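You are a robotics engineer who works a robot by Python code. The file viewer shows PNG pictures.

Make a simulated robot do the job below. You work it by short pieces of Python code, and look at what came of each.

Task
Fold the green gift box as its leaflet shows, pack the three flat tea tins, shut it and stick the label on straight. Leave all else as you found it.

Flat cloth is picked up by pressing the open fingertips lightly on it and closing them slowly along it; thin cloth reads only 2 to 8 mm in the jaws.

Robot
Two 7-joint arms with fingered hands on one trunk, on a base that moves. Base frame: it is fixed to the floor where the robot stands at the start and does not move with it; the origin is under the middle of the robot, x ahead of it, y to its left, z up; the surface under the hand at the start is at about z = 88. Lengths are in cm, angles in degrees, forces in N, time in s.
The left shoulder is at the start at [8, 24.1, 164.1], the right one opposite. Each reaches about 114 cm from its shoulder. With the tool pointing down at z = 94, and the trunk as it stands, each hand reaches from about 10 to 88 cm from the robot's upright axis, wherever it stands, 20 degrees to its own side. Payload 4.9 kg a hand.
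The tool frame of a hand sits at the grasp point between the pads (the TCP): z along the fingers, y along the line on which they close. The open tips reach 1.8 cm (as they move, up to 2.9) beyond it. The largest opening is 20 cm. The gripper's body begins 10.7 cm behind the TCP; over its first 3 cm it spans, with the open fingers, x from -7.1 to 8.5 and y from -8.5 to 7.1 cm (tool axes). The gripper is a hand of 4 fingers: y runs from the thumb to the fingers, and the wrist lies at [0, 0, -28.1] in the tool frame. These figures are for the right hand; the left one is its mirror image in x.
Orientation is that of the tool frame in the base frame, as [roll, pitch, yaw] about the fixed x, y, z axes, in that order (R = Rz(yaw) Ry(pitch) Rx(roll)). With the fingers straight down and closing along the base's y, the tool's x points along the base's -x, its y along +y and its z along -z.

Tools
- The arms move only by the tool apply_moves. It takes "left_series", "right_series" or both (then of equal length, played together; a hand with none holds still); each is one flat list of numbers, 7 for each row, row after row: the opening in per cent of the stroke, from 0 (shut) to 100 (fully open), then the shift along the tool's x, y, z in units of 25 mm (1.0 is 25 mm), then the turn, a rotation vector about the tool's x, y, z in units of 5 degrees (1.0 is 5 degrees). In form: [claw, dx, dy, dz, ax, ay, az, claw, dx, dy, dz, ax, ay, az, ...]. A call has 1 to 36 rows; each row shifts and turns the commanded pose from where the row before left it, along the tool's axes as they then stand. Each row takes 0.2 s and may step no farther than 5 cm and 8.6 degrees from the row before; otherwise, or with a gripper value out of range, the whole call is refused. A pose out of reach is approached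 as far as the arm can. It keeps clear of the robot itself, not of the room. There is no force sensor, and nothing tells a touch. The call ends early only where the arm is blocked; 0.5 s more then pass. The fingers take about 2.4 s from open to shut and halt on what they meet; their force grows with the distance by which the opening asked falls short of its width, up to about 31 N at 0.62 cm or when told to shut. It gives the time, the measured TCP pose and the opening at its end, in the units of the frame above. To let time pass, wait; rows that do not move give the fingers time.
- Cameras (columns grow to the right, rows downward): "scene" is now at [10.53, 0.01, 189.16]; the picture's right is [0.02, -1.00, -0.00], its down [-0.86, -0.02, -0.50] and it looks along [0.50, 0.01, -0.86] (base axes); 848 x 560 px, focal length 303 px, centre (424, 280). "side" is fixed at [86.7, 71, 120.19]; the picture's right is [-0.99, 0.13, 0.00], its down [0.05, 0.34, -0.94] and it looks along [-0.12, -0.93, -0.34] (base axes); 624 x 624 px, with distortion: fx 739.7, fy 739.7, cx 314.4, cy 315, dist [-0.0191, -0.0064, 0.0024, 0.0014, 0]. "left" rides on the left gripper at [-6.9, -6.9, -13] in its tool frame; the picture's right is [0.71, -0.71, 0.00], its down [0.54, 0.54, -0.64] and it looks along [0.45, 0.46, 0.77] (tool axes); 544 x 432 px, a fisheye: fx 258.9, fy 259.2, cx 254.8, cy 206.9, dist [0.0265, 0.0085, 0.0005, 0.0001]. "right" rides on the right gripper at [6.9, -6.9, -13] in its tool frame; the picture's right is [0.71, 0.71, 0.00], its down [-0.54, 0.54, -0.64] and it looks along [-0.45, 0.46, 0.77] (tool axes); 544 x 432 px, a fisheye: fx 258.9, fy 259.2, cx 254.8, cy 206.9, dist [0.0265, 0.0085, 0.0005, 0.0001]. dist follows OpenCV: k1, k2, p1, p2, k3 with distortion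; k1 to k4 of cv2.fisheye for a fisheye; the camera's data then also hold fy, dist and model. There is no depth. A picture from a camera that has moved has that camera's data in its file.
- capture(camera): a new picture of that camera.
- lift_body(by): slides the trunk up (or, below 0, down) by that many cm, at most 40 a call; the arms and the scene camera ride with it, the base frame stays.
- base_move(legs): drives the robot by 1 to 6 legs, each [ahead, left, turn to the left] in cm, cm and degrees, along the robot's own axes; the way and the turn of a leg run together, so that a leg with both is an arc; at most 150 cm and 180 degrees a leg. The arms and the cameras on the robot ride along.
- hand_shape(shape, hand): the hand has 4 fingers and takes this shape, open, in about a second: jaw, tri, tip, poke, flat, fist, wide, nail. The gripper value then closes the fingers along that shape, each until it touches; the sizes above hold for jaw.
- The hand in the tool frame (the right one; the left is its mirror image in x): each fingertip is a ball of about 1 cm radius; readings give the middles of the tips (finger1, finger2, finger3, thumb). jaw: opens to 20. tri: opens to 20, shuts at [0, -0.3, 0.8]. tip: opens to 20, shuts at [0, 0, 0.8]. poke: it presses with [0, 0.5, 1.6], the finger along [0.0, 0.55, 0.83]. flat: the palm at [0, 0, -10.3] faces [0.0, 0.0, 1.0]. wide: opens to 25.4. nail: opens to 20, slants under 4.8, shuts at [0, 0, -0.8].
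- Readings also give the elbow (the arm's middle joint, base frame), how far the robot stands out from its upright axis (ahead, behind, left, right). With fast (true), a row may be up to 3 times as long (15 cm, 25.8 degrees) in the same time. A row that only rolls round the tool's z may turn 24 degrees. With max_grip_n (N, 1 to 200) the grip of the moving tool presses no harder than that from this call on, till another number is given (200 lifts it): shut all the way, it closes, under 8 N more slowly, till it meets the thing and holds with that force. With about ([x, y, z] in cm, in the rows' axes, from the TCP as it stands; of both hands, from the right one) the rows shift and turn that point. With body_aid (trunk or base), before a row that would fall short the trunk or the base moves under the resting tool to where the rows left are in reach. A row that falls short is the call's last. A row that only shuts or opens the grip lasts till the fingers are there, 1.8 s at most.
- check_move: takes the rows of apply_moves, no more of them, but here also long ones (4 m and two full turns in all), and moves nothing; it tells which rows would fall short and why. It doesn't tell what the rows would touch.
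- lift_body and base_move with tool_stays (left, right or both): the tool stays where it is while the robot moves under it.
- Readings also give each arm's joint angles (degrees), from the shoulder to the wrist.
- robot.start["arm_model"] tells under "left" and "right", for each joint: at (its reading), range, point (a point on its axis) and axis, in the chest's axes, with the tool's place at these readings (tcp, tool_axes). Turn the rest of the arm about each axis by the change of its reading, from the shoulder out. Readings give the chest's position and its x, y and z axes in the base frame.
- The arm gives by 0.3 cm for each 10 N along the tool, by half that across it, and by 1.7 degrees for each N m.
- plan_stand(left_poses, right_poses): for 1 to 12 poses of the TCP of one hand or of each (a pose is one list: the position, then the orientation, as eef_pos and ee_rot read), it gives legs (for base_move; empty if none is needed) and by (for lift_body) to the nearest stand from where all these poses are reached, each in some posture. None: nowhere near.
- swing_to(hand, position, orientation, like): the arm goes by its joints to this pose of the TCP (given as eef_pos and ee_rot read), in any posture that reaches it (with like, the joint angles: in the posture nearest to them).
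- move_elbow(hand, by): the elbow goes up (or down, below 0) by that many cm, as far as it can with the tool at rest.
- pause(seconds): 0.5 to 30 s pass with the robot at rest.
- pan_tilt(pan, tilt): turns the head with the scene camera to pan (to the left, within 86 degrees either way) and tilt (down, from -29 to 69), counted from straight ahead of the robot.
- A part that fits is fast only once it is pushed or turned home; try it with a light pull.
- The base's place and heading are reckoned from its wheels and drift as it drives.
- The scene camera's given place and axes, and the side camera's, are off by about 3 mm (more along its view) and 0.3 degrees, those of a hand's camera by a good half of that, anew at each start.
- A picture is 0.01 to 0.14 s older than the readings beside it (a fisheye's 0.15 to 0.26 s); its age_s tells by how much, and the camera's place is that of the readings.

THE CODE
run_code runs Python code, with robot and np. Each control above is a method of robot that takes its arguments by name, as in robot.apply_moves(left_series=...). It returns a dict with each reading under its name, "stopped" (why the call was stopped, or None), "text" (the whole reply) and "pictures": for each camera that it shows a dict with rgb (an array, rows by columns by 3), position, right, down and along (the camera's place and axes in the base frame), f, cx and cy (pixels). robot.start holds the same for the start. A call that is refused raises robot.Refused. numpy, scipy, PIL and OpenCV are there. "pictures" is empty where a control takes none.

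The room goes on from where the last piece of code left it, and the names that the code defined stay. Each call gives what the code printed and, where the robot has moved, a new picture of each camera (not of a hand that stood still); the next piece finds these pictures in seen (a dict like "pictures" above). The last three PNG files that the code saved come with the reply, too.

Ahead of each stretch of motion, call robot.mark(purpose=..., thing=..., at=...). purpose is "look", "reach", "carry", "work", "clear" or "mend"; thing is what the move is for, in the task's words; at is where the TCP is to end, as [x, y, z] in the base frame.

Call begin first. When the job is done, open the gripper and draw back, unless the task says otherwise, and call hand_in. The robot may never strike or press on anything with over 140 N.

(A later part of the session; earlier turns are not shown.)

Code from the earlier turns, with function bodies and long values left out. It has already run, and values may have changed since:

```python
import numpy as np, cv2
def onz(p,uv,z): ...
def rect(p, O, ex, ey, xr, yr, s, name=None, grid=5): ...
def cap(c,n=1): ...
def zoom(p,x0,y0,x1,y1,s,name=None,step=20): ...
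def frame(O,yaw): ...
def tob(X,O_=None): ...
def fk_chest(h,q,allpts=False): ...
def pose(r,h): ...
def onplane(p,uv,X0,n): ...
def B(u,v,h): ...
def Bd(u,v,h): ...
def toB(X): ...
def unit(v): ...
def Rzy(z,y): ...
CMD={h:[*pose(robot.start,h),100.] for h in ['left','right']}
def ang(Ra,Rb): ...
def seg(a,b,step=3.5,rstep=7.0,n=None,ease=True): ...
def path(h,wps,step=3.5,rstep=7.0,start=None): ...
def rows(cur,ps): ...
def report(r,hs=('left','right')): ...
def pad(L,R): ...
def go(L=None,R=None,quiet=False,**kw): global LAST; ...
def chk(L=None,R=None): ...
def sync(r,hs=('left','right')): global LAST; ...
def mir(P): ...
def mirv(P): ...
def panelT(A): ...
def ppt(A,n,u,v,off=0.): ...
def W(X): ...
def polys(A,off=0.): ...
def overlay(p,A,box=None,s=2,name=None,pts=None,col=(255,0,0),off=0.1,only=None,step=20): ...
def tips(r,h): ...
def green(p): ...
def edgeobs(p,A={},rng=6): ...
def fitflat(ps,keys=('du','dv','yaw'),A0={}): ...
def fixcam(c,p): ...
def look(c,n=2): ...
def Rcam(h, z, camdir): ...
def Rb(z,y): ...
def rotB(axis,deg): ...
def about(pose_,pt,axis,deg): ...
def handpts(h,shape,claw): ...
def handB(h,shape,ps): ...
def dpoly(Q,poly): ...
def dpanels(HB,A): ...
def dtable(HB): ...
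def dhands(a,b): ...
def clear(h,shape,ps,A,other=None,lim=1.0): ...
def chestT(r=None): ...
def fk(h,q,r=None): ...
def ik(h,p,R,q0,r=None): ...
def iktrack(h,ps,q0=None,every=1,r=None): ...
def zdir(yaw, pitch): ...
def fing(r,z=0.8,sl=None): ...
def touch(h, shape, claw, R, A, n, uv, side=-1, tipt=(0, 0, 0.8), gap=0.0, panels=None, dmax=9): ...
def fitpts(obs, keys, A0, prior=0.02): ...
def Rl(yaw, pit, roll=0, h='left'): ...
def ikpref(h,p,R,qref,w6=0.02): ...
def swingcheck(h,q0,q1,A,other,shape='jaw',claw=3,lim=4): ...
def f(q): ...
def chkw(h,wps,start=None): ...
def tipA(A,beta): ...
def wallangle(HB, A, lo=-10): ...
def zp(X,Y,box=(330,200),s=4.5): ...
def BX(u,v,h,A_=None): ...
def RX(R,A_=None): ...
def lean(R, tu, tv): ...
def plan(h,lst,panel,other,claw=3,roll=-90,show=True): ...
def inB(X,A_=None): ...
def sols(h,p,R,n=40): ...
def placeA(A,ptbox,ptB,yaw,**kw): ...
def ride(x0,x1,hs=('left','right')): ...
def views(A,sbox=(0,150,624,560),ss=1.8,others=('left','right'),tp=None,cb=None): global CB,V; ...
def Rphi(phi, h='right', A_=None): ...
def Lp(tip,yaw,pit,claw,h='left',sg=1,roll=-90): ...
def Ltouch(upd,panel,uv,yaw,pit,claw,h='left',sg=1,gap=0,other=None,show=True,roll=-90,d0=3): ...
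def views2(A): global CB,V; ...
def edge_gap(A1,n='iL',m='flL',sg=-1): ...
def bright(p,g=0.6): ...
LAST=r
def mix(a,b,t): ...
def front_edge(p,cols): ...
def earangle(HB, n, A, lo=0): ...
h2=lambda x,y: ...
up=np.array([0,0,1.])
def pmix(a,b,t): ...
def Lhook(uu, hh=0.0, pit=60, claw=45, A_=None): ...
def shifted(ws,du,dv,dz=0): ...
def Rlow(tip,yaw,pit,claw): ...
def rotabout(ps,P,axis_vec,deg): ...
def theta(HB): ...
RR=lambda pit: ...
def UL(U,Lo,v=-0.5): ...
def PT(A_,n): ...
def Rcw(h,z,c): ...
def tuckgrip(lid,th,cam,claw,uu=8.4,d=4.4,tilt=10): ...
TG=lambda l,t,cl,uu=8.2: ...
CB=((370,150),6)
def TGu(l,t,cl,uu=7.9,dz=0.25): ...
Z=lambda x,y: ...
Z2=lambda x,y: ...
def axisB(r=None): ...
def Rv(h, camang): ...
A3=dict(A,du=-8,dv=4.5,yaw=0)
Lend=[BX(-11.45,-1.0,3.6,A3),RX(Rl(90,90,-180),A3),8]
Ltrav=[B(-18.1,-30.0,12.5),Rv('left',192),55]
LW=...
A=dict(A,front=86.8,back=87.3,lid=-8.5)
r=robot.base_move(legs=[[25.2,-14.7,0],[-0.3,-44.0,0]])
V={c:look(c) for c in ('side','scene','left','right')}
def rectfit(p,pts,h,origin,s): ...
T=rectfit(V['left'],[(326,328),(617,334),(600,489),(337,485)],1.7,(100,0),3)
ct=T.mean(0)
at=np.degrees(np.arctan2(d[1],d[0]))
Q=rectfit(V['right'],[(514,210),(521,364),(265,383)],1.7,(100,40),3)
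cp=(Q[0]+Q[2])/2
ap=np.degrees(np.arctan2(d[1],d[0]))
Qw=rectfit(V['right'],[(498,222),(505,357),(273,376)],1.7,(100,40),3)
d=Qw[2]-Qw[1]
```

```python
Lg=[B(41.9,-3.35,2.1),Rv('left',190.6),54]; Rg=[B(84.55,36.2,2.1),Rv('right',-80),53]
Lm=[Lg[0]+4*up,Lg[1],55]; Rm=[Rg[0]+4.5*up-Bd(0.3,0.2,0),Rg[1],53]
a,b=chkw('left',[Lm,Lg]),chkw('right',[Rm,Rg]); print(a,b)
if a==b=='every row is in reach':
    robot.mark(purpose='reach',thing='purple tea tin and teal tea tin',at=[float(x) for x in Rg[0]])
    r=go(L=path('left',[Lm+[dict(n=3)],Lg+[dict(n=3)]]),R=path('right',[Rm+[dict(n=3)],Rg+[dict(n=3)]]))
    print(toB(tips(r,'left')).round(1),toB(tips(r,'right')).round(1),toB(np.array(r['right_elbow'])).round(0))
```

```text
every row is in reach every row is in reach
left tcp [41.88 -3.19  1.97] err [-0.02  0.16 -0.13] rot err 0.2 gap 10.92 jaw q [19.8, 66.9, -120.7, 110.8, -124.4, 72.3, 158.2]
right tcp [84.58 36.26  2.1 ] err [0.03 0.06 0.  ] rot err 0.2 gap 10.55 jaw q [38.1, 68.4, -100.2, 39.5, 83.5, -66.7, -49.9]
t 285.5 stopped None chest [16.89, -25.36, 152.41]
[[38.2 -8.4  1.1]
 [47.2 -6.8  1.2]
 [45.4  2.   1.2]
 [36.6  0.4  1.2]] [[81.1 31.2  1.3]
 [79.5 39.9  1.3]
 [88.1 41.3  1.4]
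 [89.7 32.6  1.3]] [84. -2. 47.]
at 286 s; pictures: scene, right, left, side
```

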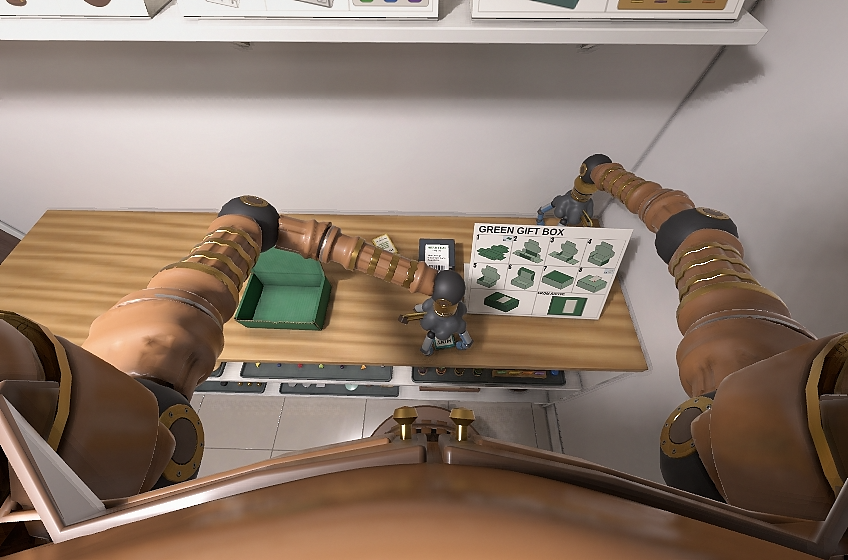

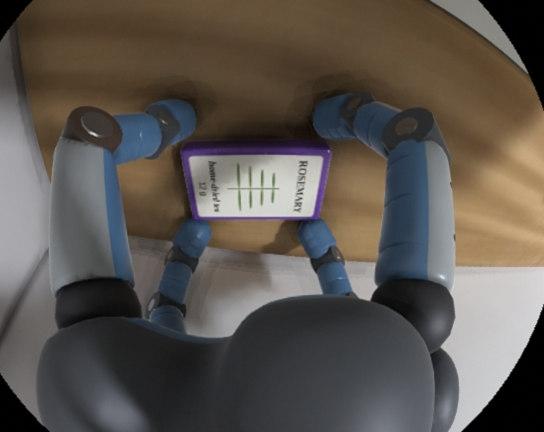

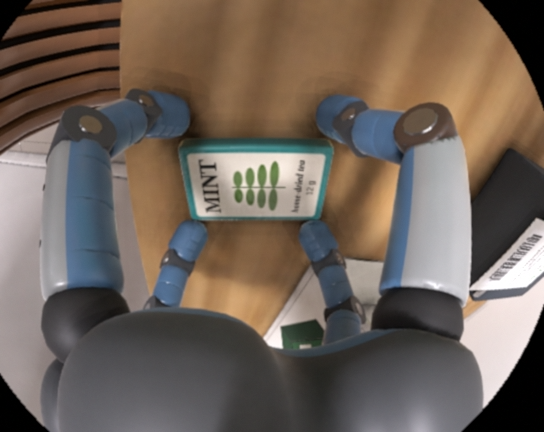

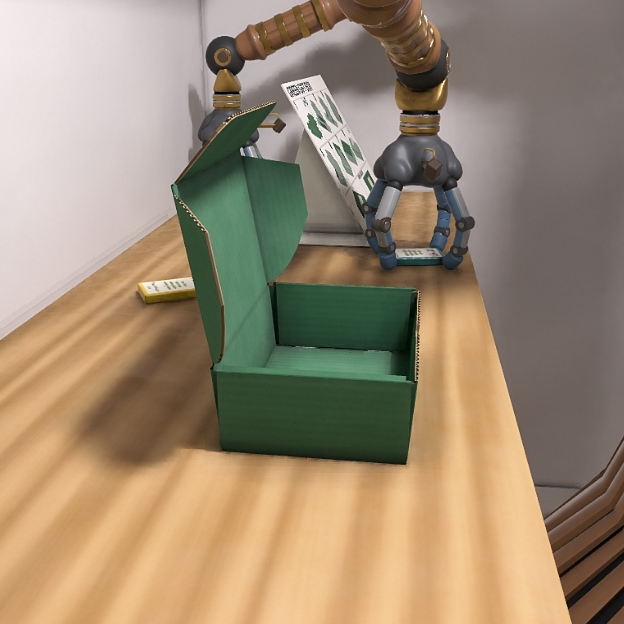

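```python
robot.mark(purpose='reach',thing='purple tea tin and teal tea tin',at=[float(x) for x in Rg[0]])
cl=[(None,None,34,dict(n=1)),(None,None,34,dict(n=1))]
r=go(L=path('left',cl),R=path('right',cl),max_grip_n=10)
print(r['left_fingertips'],r['right_fingertips'])
Lu=[B(41.0,-3.6,12.0),Rv('left',182),34]; Ru=[B(82.5,34.5,12.0),Rg[1],34]
robot.mark(purpose='carry',thing='purple tea tin and teal tea tin',at=[float(x) for x in Ru[0]])
r=go(L=path('left',[(Lg[0]+1.5*up,None,34,dict(n=2)),Lu+[dict(n=4)]]),R=path('right',[(Rg[0]+1.5*up,None,34,dict(n=2)),Ru+[dict(n=4)]]))
print(r['left_fingertips'],r['right_fingertips'],toB(np.array(r['right_elbow'])).round(0))
```

```text
left tcp [41.89 -3.22  1.97] err [-0.01  0.13 -0.13] rot err 0.2 gap 8.41 jaw q [19.8, 66.9, -120.7, 110.8, -124.4, 72.3, 158.2]
right tcp [84.57 36.24  2.08] err [ 0.02  0.04 -0.02] rot err 0.3 gap 8.55 jaw q [38.1, 68.4, -100.2, 39.5, 83.5, -66.7, -50.0]
t 287.0 stopped None chest [16.88, -25.36, 152.41]
[[-4.91, -0.18, 0.72], [0.21, 4.92, 0.66], [4.85, 0.23, 0.72], [-0.05, -5.09, 0.8]] [[5.14, -0.19, 0.67], [-0.2, 5.16, 0.71], [-5.22, 0.23, 0.82], [0.01, -5.16, 0.79]]
left tcp [41.14 -3.47 12.06] err [0.14 0.13 0.06] rot err 0.4 gap 8.47 jaw q [21.1, 74.7, -115.2, 121.0, -117.2, 77.5, 153.3]
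right tcp [82.3  34.69 12.19] err [-0.2   0.19  0.19] rot err 0.3 gap 8.55 jaw q [46.7, 76.1, -101.7, 61.4, 83.0, -72.8, -37.4]
t 288.9 stopped None chest [16.86, -25.32, 152.54]
[[-5.08, -0.21, 0.71], [0.12, 4.83, 0.71], [4.76, 0.2, 0.73], [-0.03, -5.09, 0.68]] [[5.08, -0.05, 0.82], [-0.2, 5.16, 0.71], [-5.21, 0.07, 0.88], [0.01, -5.16, 0.79]] [90. -5. 53.]
at 289 s; pictures: scene, right, left, side
```

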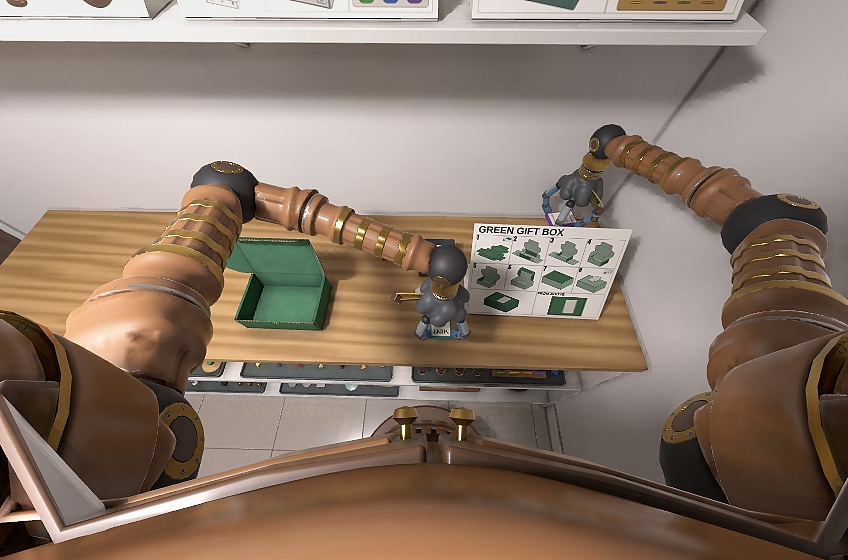

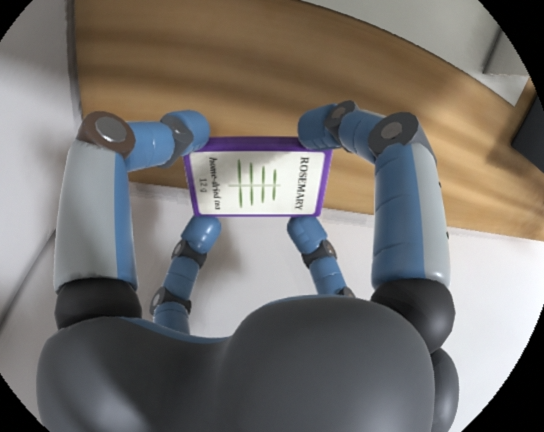

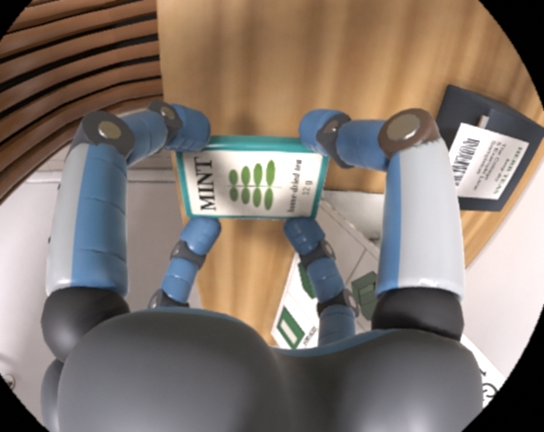

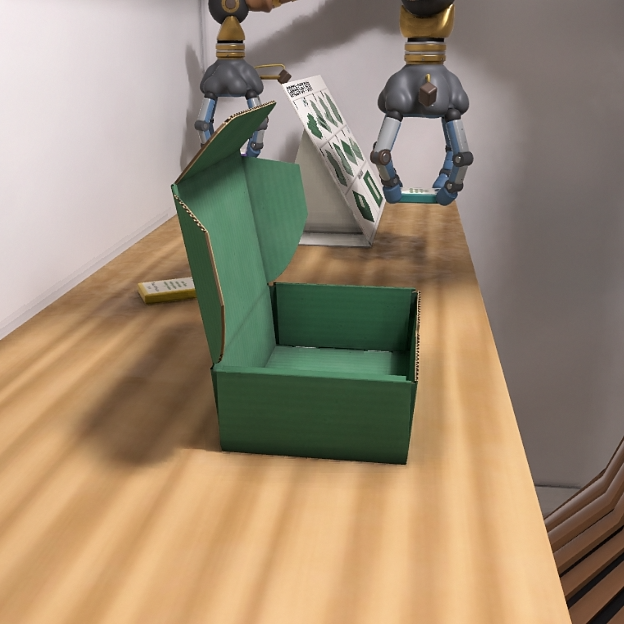

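```python
TR=0.85   # effective fingertip radius
def Vs(h,lid,th,beta=38,sc=10.0,df=2.8,gap=0.,cam='s',A_=None,dsh=0.):
    # two fingertips on the side flap (angle th), two on the lid's top; pose fixed in the lid's frame
    sg=1 if h=='right' else -1; M,o=PT(dict(A_ or A,lid=lid),'lid'); b=np.radians(beta); t=np.radians(th)
    dref=df*np.sin(np.radians(100))-(TR+.12)*np.cos(np.radians(100))
    side=(dref+TR+.12)/np.cos(b); claw=(side/2**.5-1)*10
    lo=np.array([10.8+df*np.cos(t)+(TR+.12+gap)*np.sin(t),df*np.sin(t)-(TR+.12+gap)*np.cos(t)+dsh])
    mid=lo+side/2*np.array([-np.sin(b),-np.cos(b)])
    z=M@np.array([-sg*np.cos(b),0,np.sin(b)]); c={'s':M[:,1],'out':M@np.array([-sg*np.sin(b),0,-np.cos(b)]),'in':-M@np.array([-sg*np.sin(b),0,-np.cos(b)])}[cam]
    return [o+M@np.array([sg*mid[0],15.05+sc,mid[1]])-0.8*z,Rcw(h,z,c),claw]
for l in (-8.5,20,45,63):
    A2=dict(A,lid=l,flR=100,flL=100); w=Vs('right',l,100); print(l,inB(w[0]).round(1),round(w[2]),inB(w[0]-28.1*w[1][:,2]).round(0),clear('right','jaw',w,A2))
Lpl=[[BX(-3.8,-0.5,11.5),Rv('left',180),34],[BX(-3.8,0,2.3),Rv('left',180),34],[BX(-3.8,-1,11.5),Rv('left',180),34]]
Rpl=[[BX(3.8,-0.5,11.5),Rv('right',0),34],[BX(3.8,0,2.3),Rv('right',0),34],[BX(3.8,-1,11.5),Rv('right',0),34],[B(20.5,28,11),Rv('right',28),50],[B(20.5,28,2),Rv('right',28),50],[BX(0,-1,11.5),Rv('right',-90),34],[BX(0,0,4),Rv('right',-90),34],[BX(0,-1,12),Rv('right',-90),34]]
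ax=axisB()[0]
for st in ((-8,-46),(-8,-52)):
  for dz in (0,-10):
    du,dv=st[0]-ax[0],st[1]-ax[1]
    print(st,dz)
    for cam in ('s','out'):
        VL=[Vs('left',-8.5,35,cam=cam)]+[Vs('left',l,100,cam=cam) for l in (-8.5,20,45,63)]; VR=[Vs('right',-8.5,50,cam=cam)]+[Vs('right',l,100,cam=cam) for l in (-8.5,20,45,63)]
        mid=[BX(-22,0,18),Rv('left',100),27]
        print('  ',cam,'L',chkw('left',shifted(Lpl+[mid]+VL,du,dv,dz))[:150]); print('  ',cam,'R',chkw('right',shifted(Rpl+VR,du,dv,dz))[:150])
```

```text
-8.5 [10.4  9.5 17.4] 25 [33. 26. 14.]  lid:-0.3(f1d@8.2,27.5-) flR:-0.2(f3d@13.6,22.6-)
20 [10.4  4.6 16.9] 25 [33. 21. 22.]  lid:-0.2(f2d@8.2,22.6-) flR:-0.3(thd@13.6,27.5-)
45 [10.4  1.  14.5] 25 [33. 14. 26.]  lid:-0.2(f2d@8.2,22.6-) flR:-0.3(thd@13.6,27.5-)
63 [10.4 -0.9 12. ] 25 [33.  8. 27.]  lid:-0.3(f1d@8.2,27.5-) flR:-0.2(f3d@13.6,22.6-) sR:-0.1(f3d@20.3,0.4-) pR:-0.1(f3d@19.0,0.4-) iR:-0.0(f3d@18.8,0.1+)
(-8, -46) 0
   s L left hand would fall short: row 5, 9 (row 5: joint 6 at its end (1 is at the shoulder); short by 0.7 cm and 6.0 degrees; another posture of the arm re
   s R right hand would fall short: row 1, 2, 3, 6, 7, 8, 9 (row 1: the arm would meet the other arm; short by 1.0 cm and 2.0 degrees; another posture of the
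   out L left hand would fall short: row 5, 6 (row 5: joint 6 at its end (1 is at the shoulder); short by 0.8 cm and 5.0 degrees; another posture of the arm re
   out R right hand would fall short: row 1, 2, 3, 6, 7, 8, 9, 10, 11 (row 1: the arm would meet the other arm; short by 1.0 cm and 2.0 degrees; another postur
(-8, -46) -10
   s L every row is in reach
   s R right hand would fall short: row 1, 2, 3, 6, 7, 8, 9 (row 1: the arm would meet the other arm; short by 2.8 cm and 4.0 degrees; another posture of the
   out L every row is in reach
   out R right hand would fall short: row 1, 2, 3, 6, 7, 8, 9, 10, 11, 12, 13 (row 1: the arm would meet the other arm; short by 2.8 cm and 4.0 degrees; anothe
(-8, -52) 0
   s L left hand would fall short: row 5, 6, 7, 8, 9 (row 5: joint 6 at its end (1 is at the shoulder); short by 1.8 cm and 17.0 degrees; another posture of 
   s R right hand would fall short: row 9, 10, 11 (row 9: joint 6 at its end (1 is at the shoulder); short by 4.6 cm and 28.0 degrees; another posture of the
   out L left hand would fall short: row 5, 6, 7 (row 5: joint 6 at its end (1 is at the shoulder); short by 2.4 cm and 17.0 degrees; another posture of the ar
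   out R right hand would fall short: row 9, 10, 11 (row 9: joint 6 at its end (1 is at the shoulder); short by 9.0 cm and 80.0 degrees; another posture of the
(-8, -52) -10
   s L left hand would fall short: row 5, 6, 9 (row 5: joint 6 at its end (1 is at the shoulder); short by 0.8 cm and 7.0 degrees; another posture of the arm
   s R right hand would fall short: row 6, 7, 8, 9 (row 6: the arm would meet the other arm; short by 4.0 cm and 12.0 degrees; another posture of the arm rea
   out L left hand would fall short: row 5, 6 (row 5: joint 6 at its end (1 is at the shoulder); short by 1.0 cm and 7.0 degrees; another posture of the arm re
   out R right hand would fall short: row 6, 7, 8, 9, 10, 11 (row 6: the arm would meet the other arm; short by 4.0 cm and 12.0 degrees; another posture of the
at 289 s; pictures: scene, side
```

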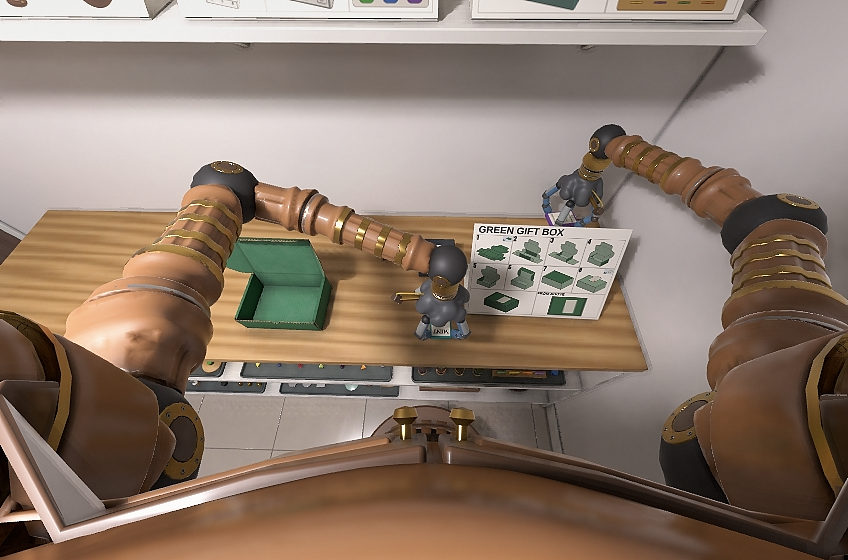

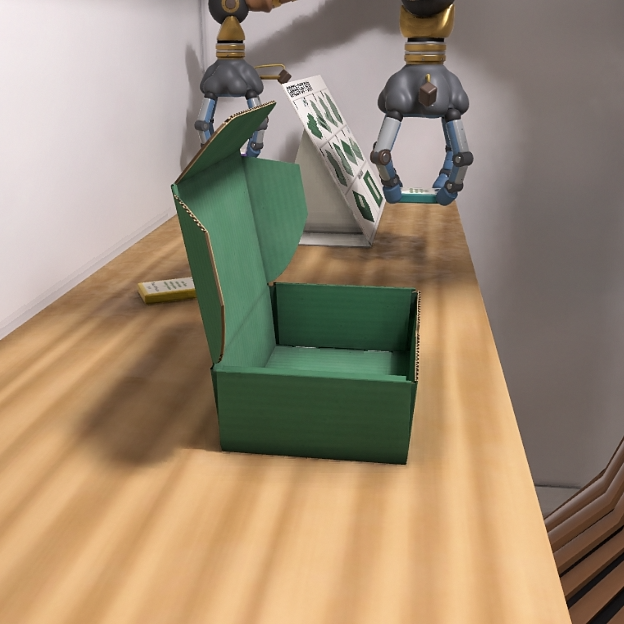

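```python
robot.mark(purpose='carry',thing='purple tea tin and teal tea tin',at=[float(x) for x in B(-4.6,-3.7,12)])
r=robot.base_move(legs=[[0.2,45.7,0]])
print(r['stopped'],r['robot x, y, heading'],axisB(r)); sync(r); report(r)
views2(A)
```

```text
None [27.54, 20.24, -13.3] (array([ -8.85626544, -46.14641866]), -13.3)
left tcp [-6.31 -3.71 12.08] err [0. 0. 0.] rot err 0.0 gap 8.47 jaw q [21.2, 74.8, -115.2, 121.0, -117.0, 77.4, 152.8]
right tcp [34.58 34.98 12.13] err [0. 0. 0.] rot err 0.0 gap 8.54 jaw q [46.7, 76.2, -101.8, 61.5, 82.9, -72.9, -37.2]
t 292.1 stopped None chest [28.46, 19.99, 152.49]
scene crop ((350, 230), 6)
at 292 s; pictures: scene, right, left, side, a.png, b.png, c.png
```

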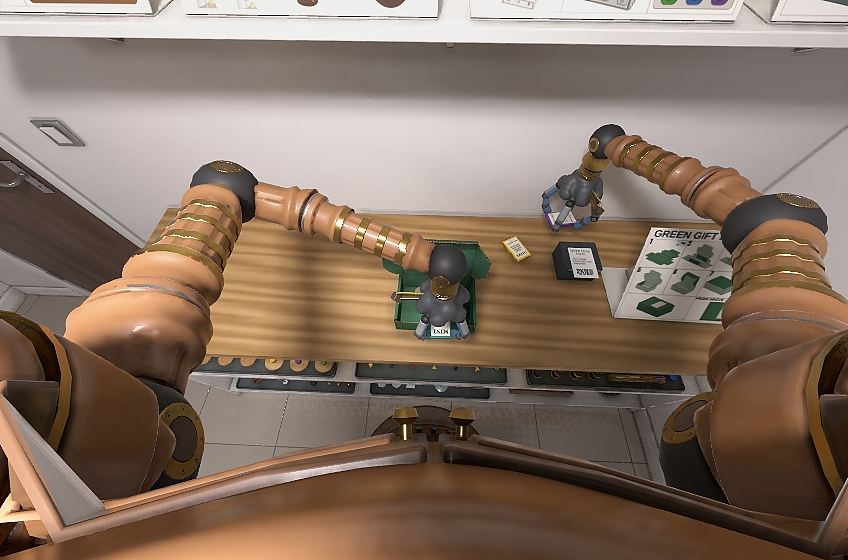

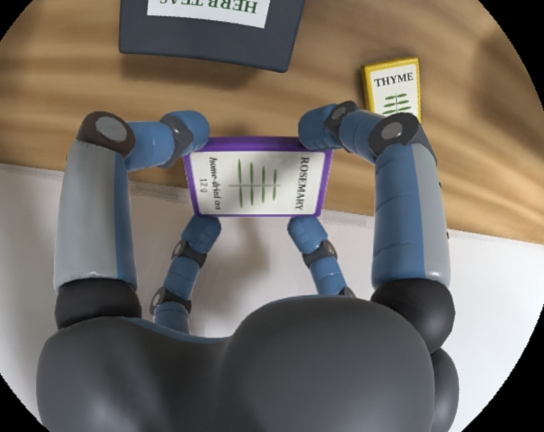

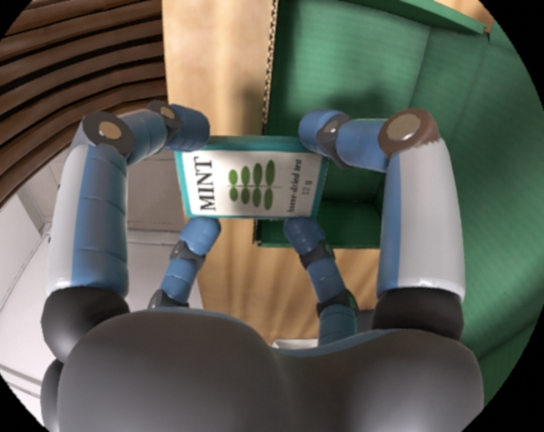

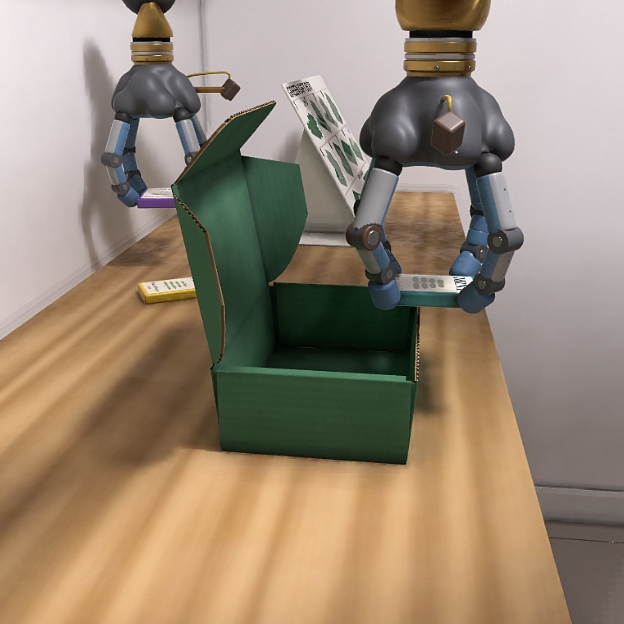

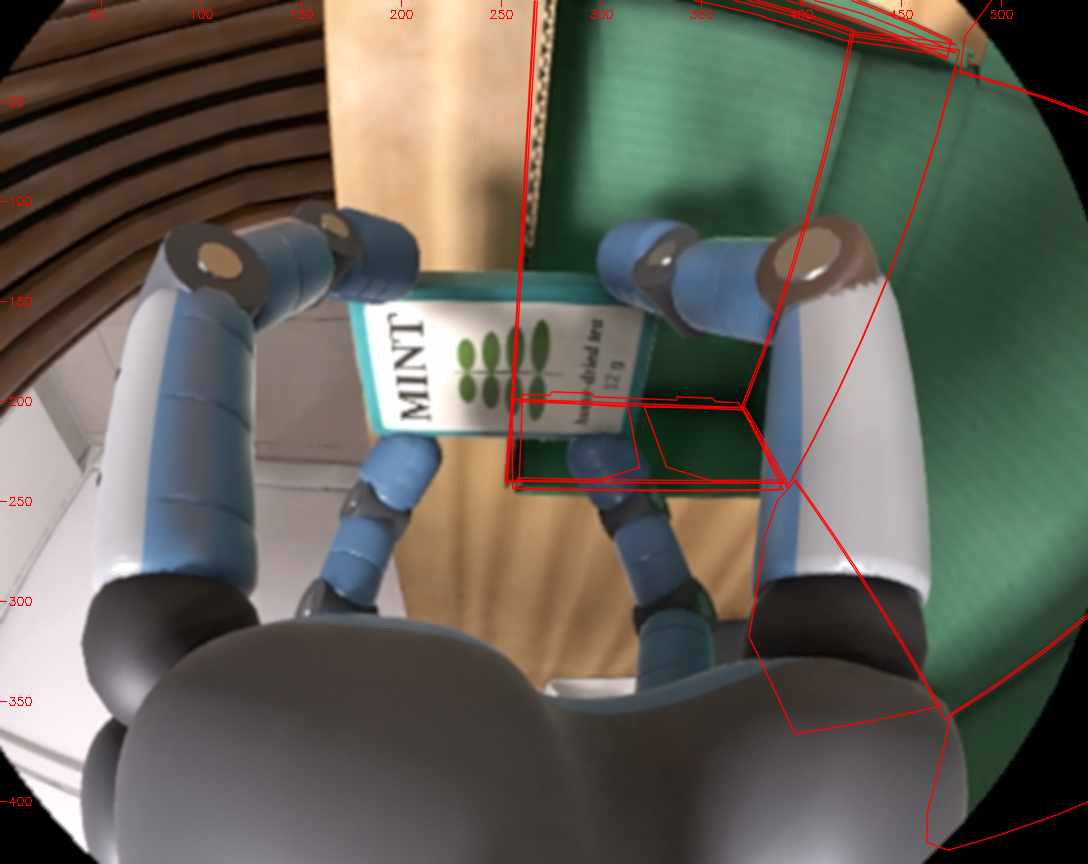

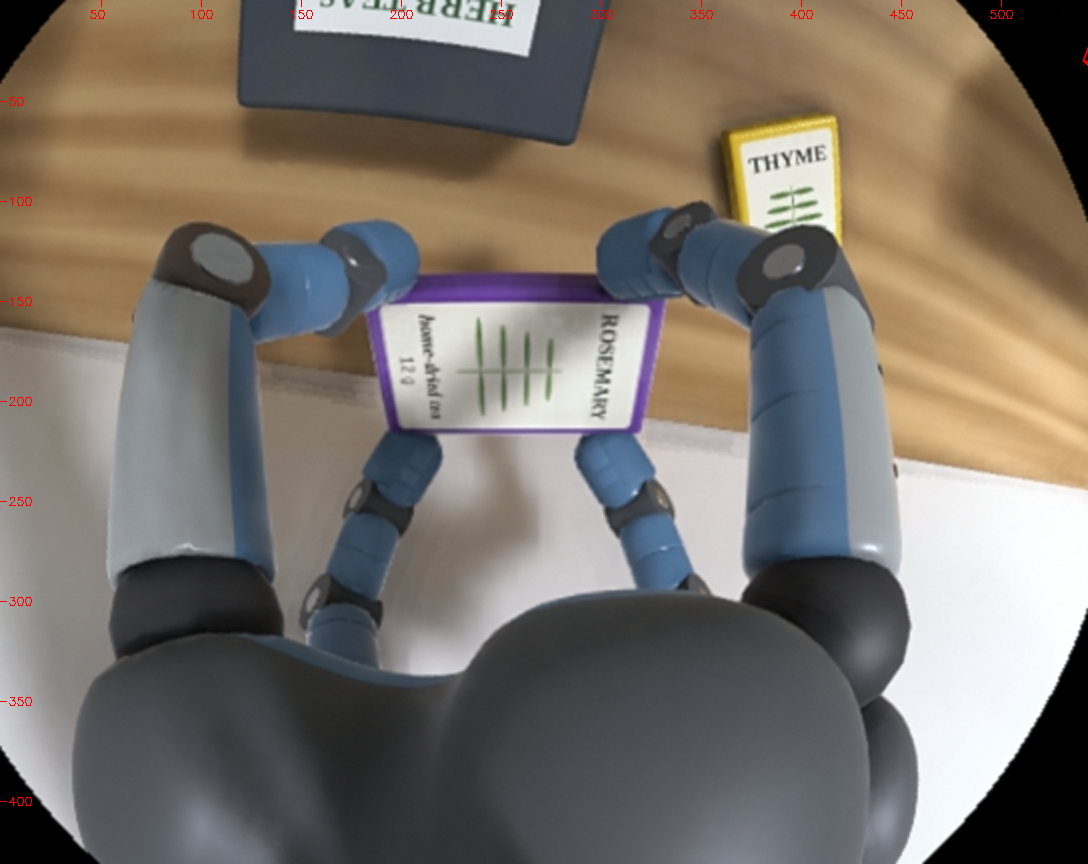

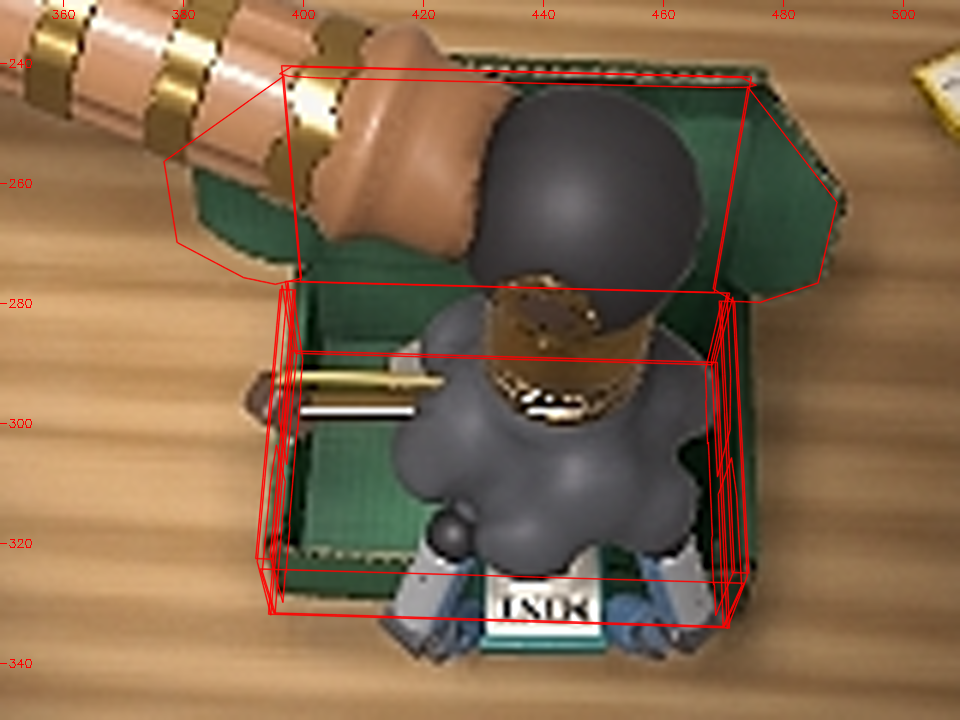

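```python
S,Lc=V['scene'],V['left']
obs=[(Lc,'front',(11.6,-14.9),h2(514,487)),(Lc,'base',(-10.9,7.6),h2(857,37)),(Lc,'back',(-10.8,15.05),h2(976,66)),(Lc,'base',(10.9,7.6),h2(748,407)),(Lc,'front',(-1.2,-14.9),h2(529,245)),
(S,'front',(-11.6,-14.9),zp(272,553,*CB)),(S,'base',(-11.85,-7.7),zp(283,593,*CB)),(S,'flR',(17.2,27.1),zp(848,205,*CB))]
A=fitpts(obs,['du','dv','yaw','front','back'],dict(A,du=-7.4,dv=5.1),prior=0.3); print(A)
overlay(Lc,A,None,2,'a.png',step=50); overlay(S,A,(350,230,510,350),6,'c.png')
```

```text
resid [ 0.5 -2.  -0.5  5.1 -5.3  2.7  2.8 -5.8  0.4 -1.6 -1.9  1.6 -2.2  1.9
 -2.2 -3.3]
{'du': -8.04, 'dv': 5.14, 'yaw': 0.45, 'front': 85.62, 'back': 87.04, 'lid': -8.5, 'beL': 90, 'feL': 90, 'sL': 90, 'pL': 90, 'tuck': 52, 'flR': 52, 'iL': 90, 'flL': 33, 'sR': 90, 'pR': 90, 'iR': 90, 'feR': 90, 'beR': 90}
at 292 s; pictures: a.png, c.png
```

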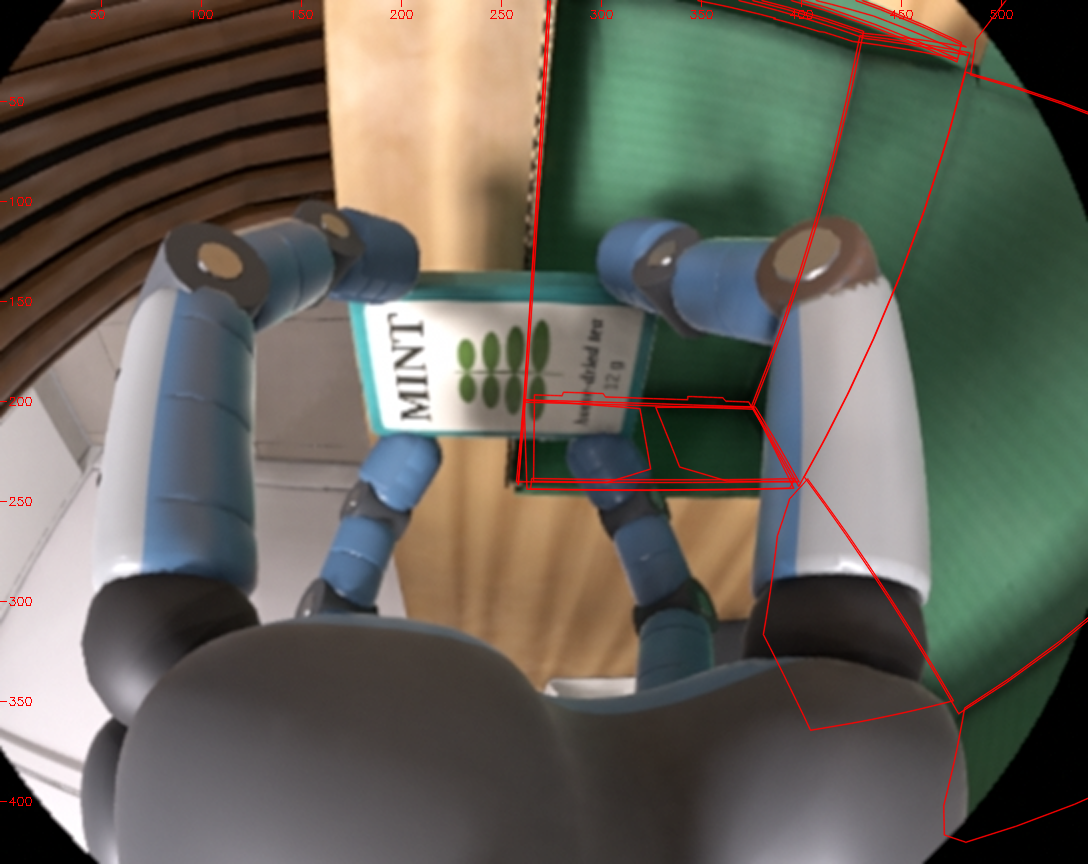

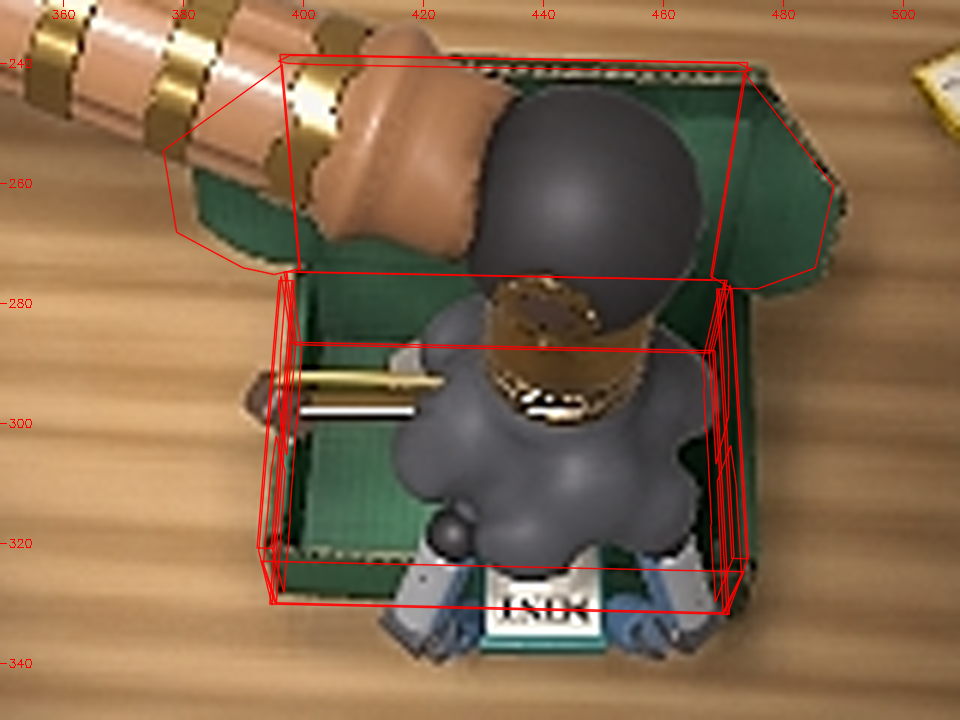

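```python
A=dict(A,du=-7.8,dv=5.0,yaw=-1.3,front=85.5,back=86,lid=-7.5,flL=36)
ub=RX(np.eye(3))@Bd(1,0,0); vb=RX(np.eye(3))@Bd(0,1,0)
L1=[BX(-3.7,-1.3,11.0),Rv('left',179),34]; L2=[BX(-3.7,-0.5,8.3),Rv('left',179),34]
R1=[B(24,18,12.5),Rv('right',-40),34]; R2=[B(17.5,2.5,12.5),Rv('right',-1),34]
PL=path('left',[L1,L2]); PR=path('right',[R1,R2],step=3.8)
for w in PL: print(inB(w[0]).round(1),clear('left','jaw',[w[0],w[1],41],A))
print([clear('right','jaw',[w[0],w[1],41],A,None,2) for w in PR])
print(chkw('left',[L1,L2]),chkw('right',[R1,R2]))
robot.mark(purpose='carry',thing='teal tea tin',at=[float(x) for x in BX(-3.7,0,2.3)])
r=go(L=PL,R=PR)
V={c:look(c) for c in ('side','scene','left','right')}
overlay(V['left'],A,None,2,'a.png',step=50); overlay(V['right'],A,None,2,'b.png',step=50)
```

```text
[-0.1 -6.2 11.7] 
[-1.9 -3.8 11.4] 
[-3.7 -1.3 11. ] 
[-3.7 -0.5  8.3] 
['', '', '', '', '', '', '', '', '', '', '', '']
every row is in reach every row is in reach
left tcp [-11.52   4.41   8.42] err [-0.01 -0.18  0.12] rot err 0.3 gap 8.47 jaw q [26.8, 76.1, -117.5, 111.7, -114.3, 71.0, 135.5]
right tcp [17.59  2.4  12.23] err [ 0.09 -0.1  -0.27] rot err 0.2 gap 8.54 jaw q [63.3, 82.4, -121.8, 126.3, 63.7, -70.0, -63.0]
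t 295.7 stopped None chest [28.25, 20.11, 152.43]
at 296 s; pictures: scene, right, left, side, a.png, b.png
```

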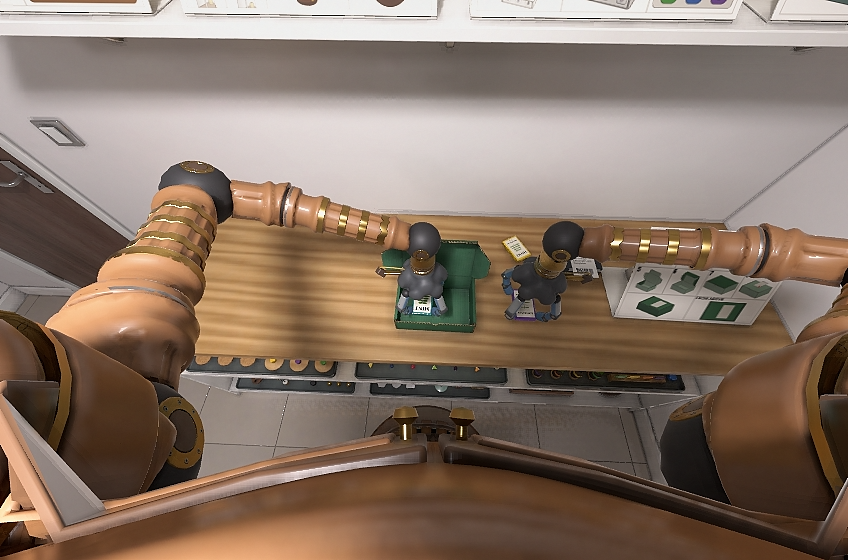

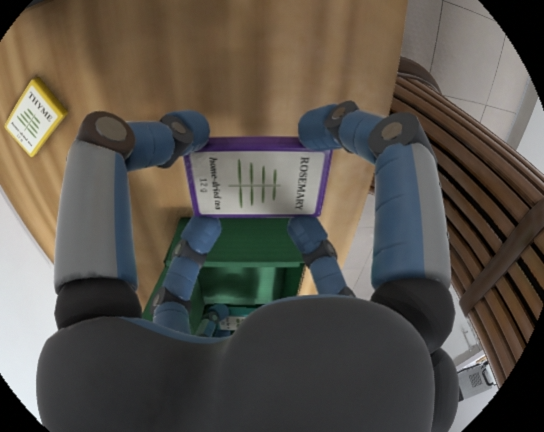

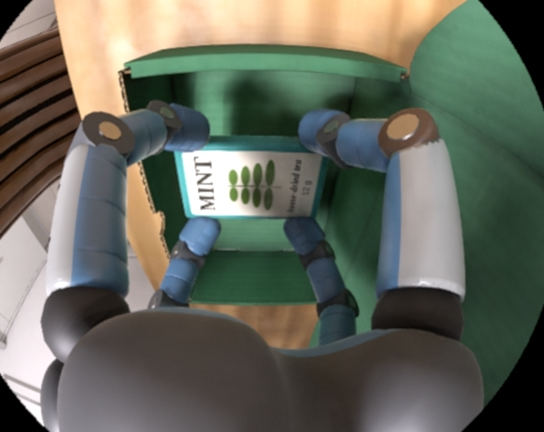

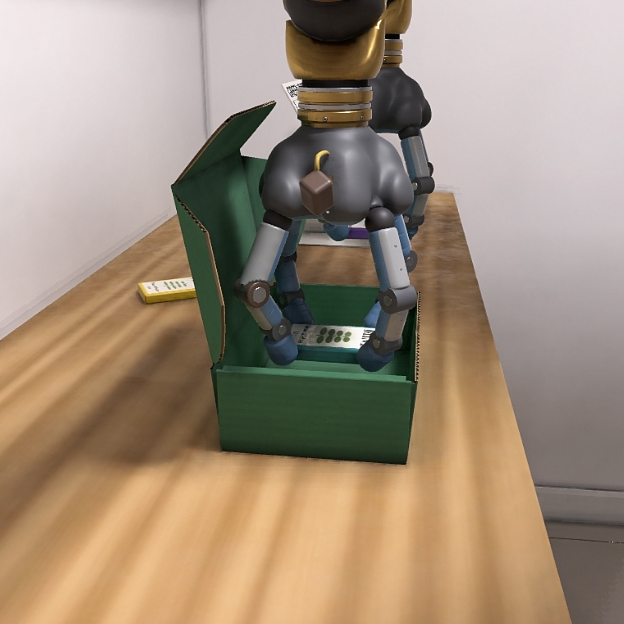

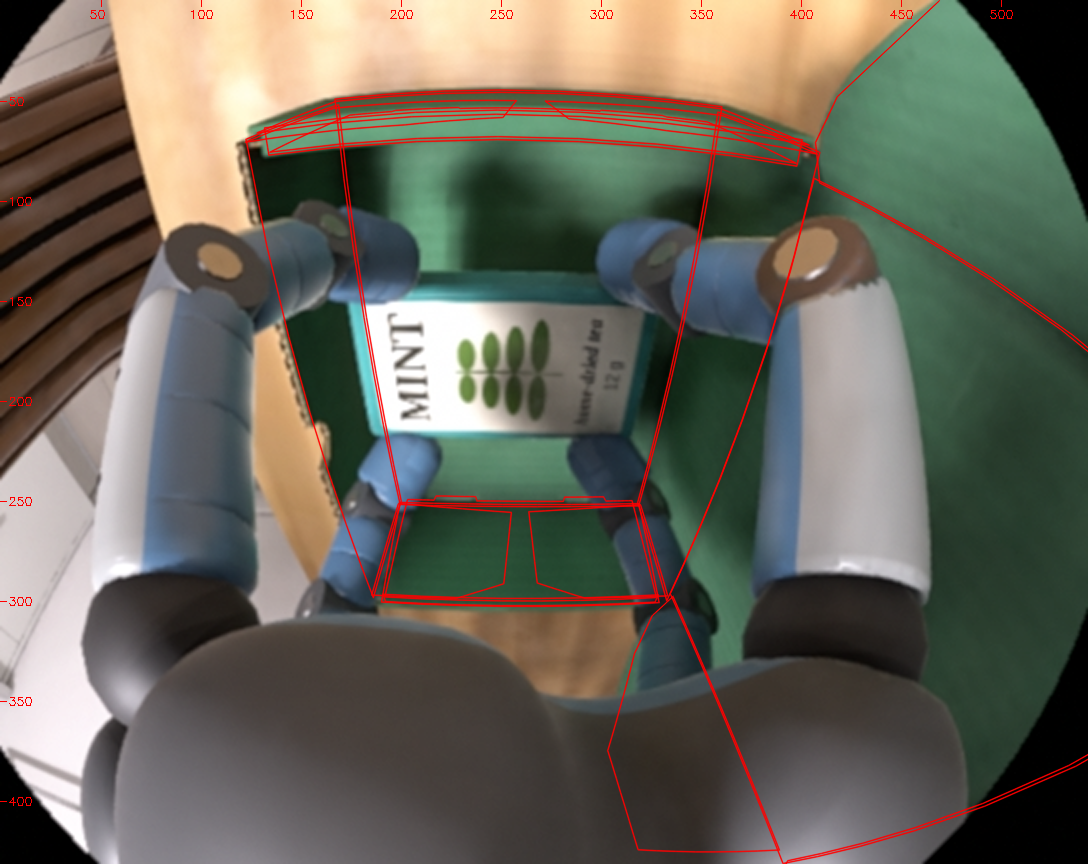

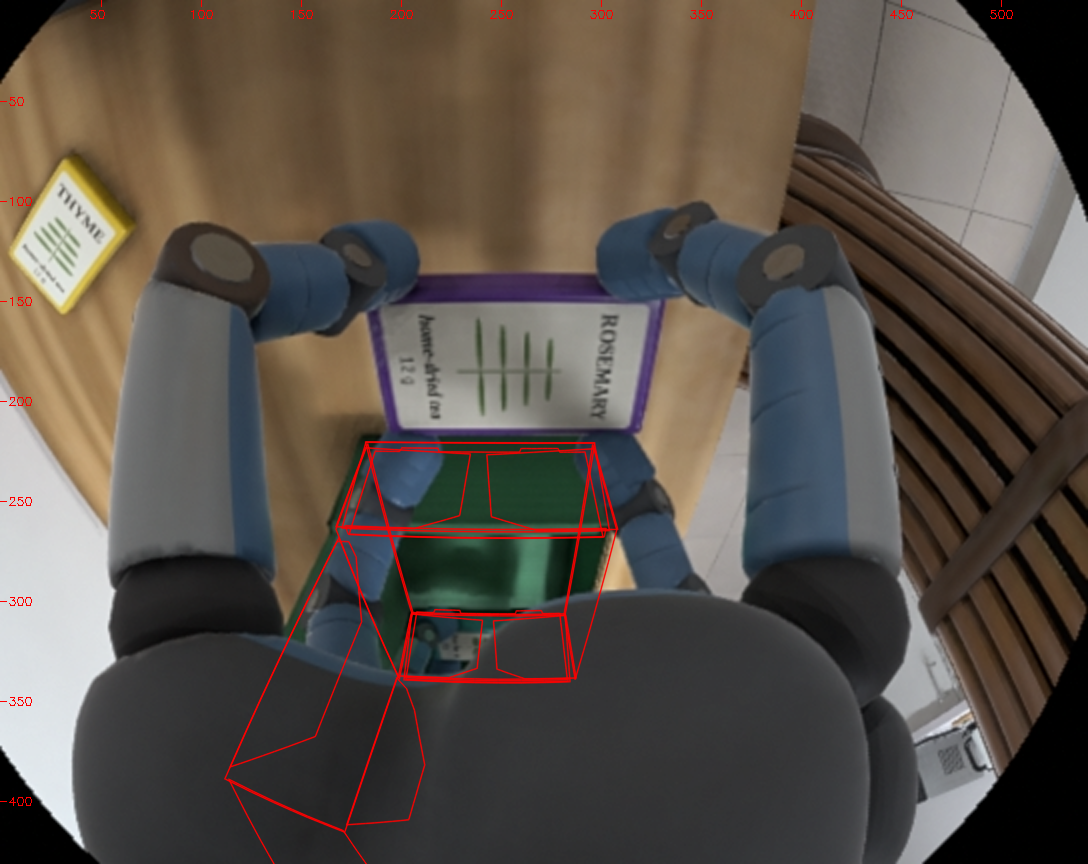

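```python
Lp_=[BX(-3.75,0,2.35),Rv('left',179),34]
Lo=[[BX(-3.7,-0.3,6),Lp_[1],47],[BX(-3.7,-1.5,10.8),Lp_[1],44],[BX(-12,-3.0,12),Rv('left',165),36],[BX(-25,-2,15),Rv('left',125),24]]
AR=dict(A,du=A['du']+0.3,dv=A['dv']+0.15)
Ri=[[BX(14,-3.2,12,AR),Rv('right',-1.3),34],[BX(5.5,-2.2,11.4,AR),Rv('right',-1.3),34],[BX(3.75,-0.5,8.3,AR),Rv('right',-1.3),34]]
PLo=path('left',Lo,start=[Lp_[0],Lp_[1],47],step=3.6); PRi=path('right',Ri,step=3.2)
k=len(PLo)-len(PRi)+1; PRi=[CMD['right']]*max(0,k)+PRi
La,Ra,n=pad(PLo,PRi)
for a,b in zip(La,Ra): print(inB(a[0]).round(1),clear('left','jaw',a,A),'|',inB(b[0]).round(1),clear('right','jaw',[b[0],b[1],41],AR,handB('left','jaw',a)))
print(chkw('left',[Lp_]+Lo))
```

```text
[-3.7 -0.1  4.2]  pL:0.8(thm@-22.0,5.1+) iL:0.8(thm@-20.1,5.1-) | [25.4 -1.9 12.5]  hands:15.9(f3p/palm)
[-3.7 -0.3  6. ]  | [25.4 -1.9 12.5]  hands:15.9(f3p/palm)
[-3.7 -0.9  8.4]  | [25.4 -1.9 12.5]  hands:16.1(f2p/f2p)
[-3.7 -1.5 10.8]  | [25.4 -1.9 12.5]  hands:15.7(f2p/f2p)
[-6.5 -2.  11.2]  | [25.4 -1.9 12.5]  hands:18.1(f3p/f3p)
[-9.2 -2.5 11.6]  | [22.6 -2.2 12.4]  hands:17.8(f3p/f3p)
[-12.  -3.  12.]  | [19.8 -2.5 12.2]  flR:1.0(f3p@18.5,23.6+) hands:17.6(f3p/f3p)
[-14.2  -2.8  12.5]  | [17.1 -2.8 12.1]  hands:16.8(f3p/f3p)
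[-16.3  -2.7  13. ]  | [14.3 -3.  12. ]  hands:16.2(f3p/f3p)
[-18.5  -2.5  13.5]  | [11.5 -2.7 11.8]  hands:15.7(f3p/f3p)
[-20.7  -2.3  14. ]  | [ 8.6 -2.4 11.6]  flR:0.8(thp@18.2,23.0+) hands:15.2(palm/f3p)
[-22.8  -2.2  14.5]  | [ 5.8 -2.  11.4]  hands:14.5(palm/f3p)
[-25.  -2.  15.]  | [ 4.9 -1.2  9.8]  hands:15.7(palm/f3p)
[-25.  -2.  15.]  | [ 4.  -0.3  8.3]  hands:14.8(palm/f3p)
every row is in reach
at 296 s; pictures: scene, side
```

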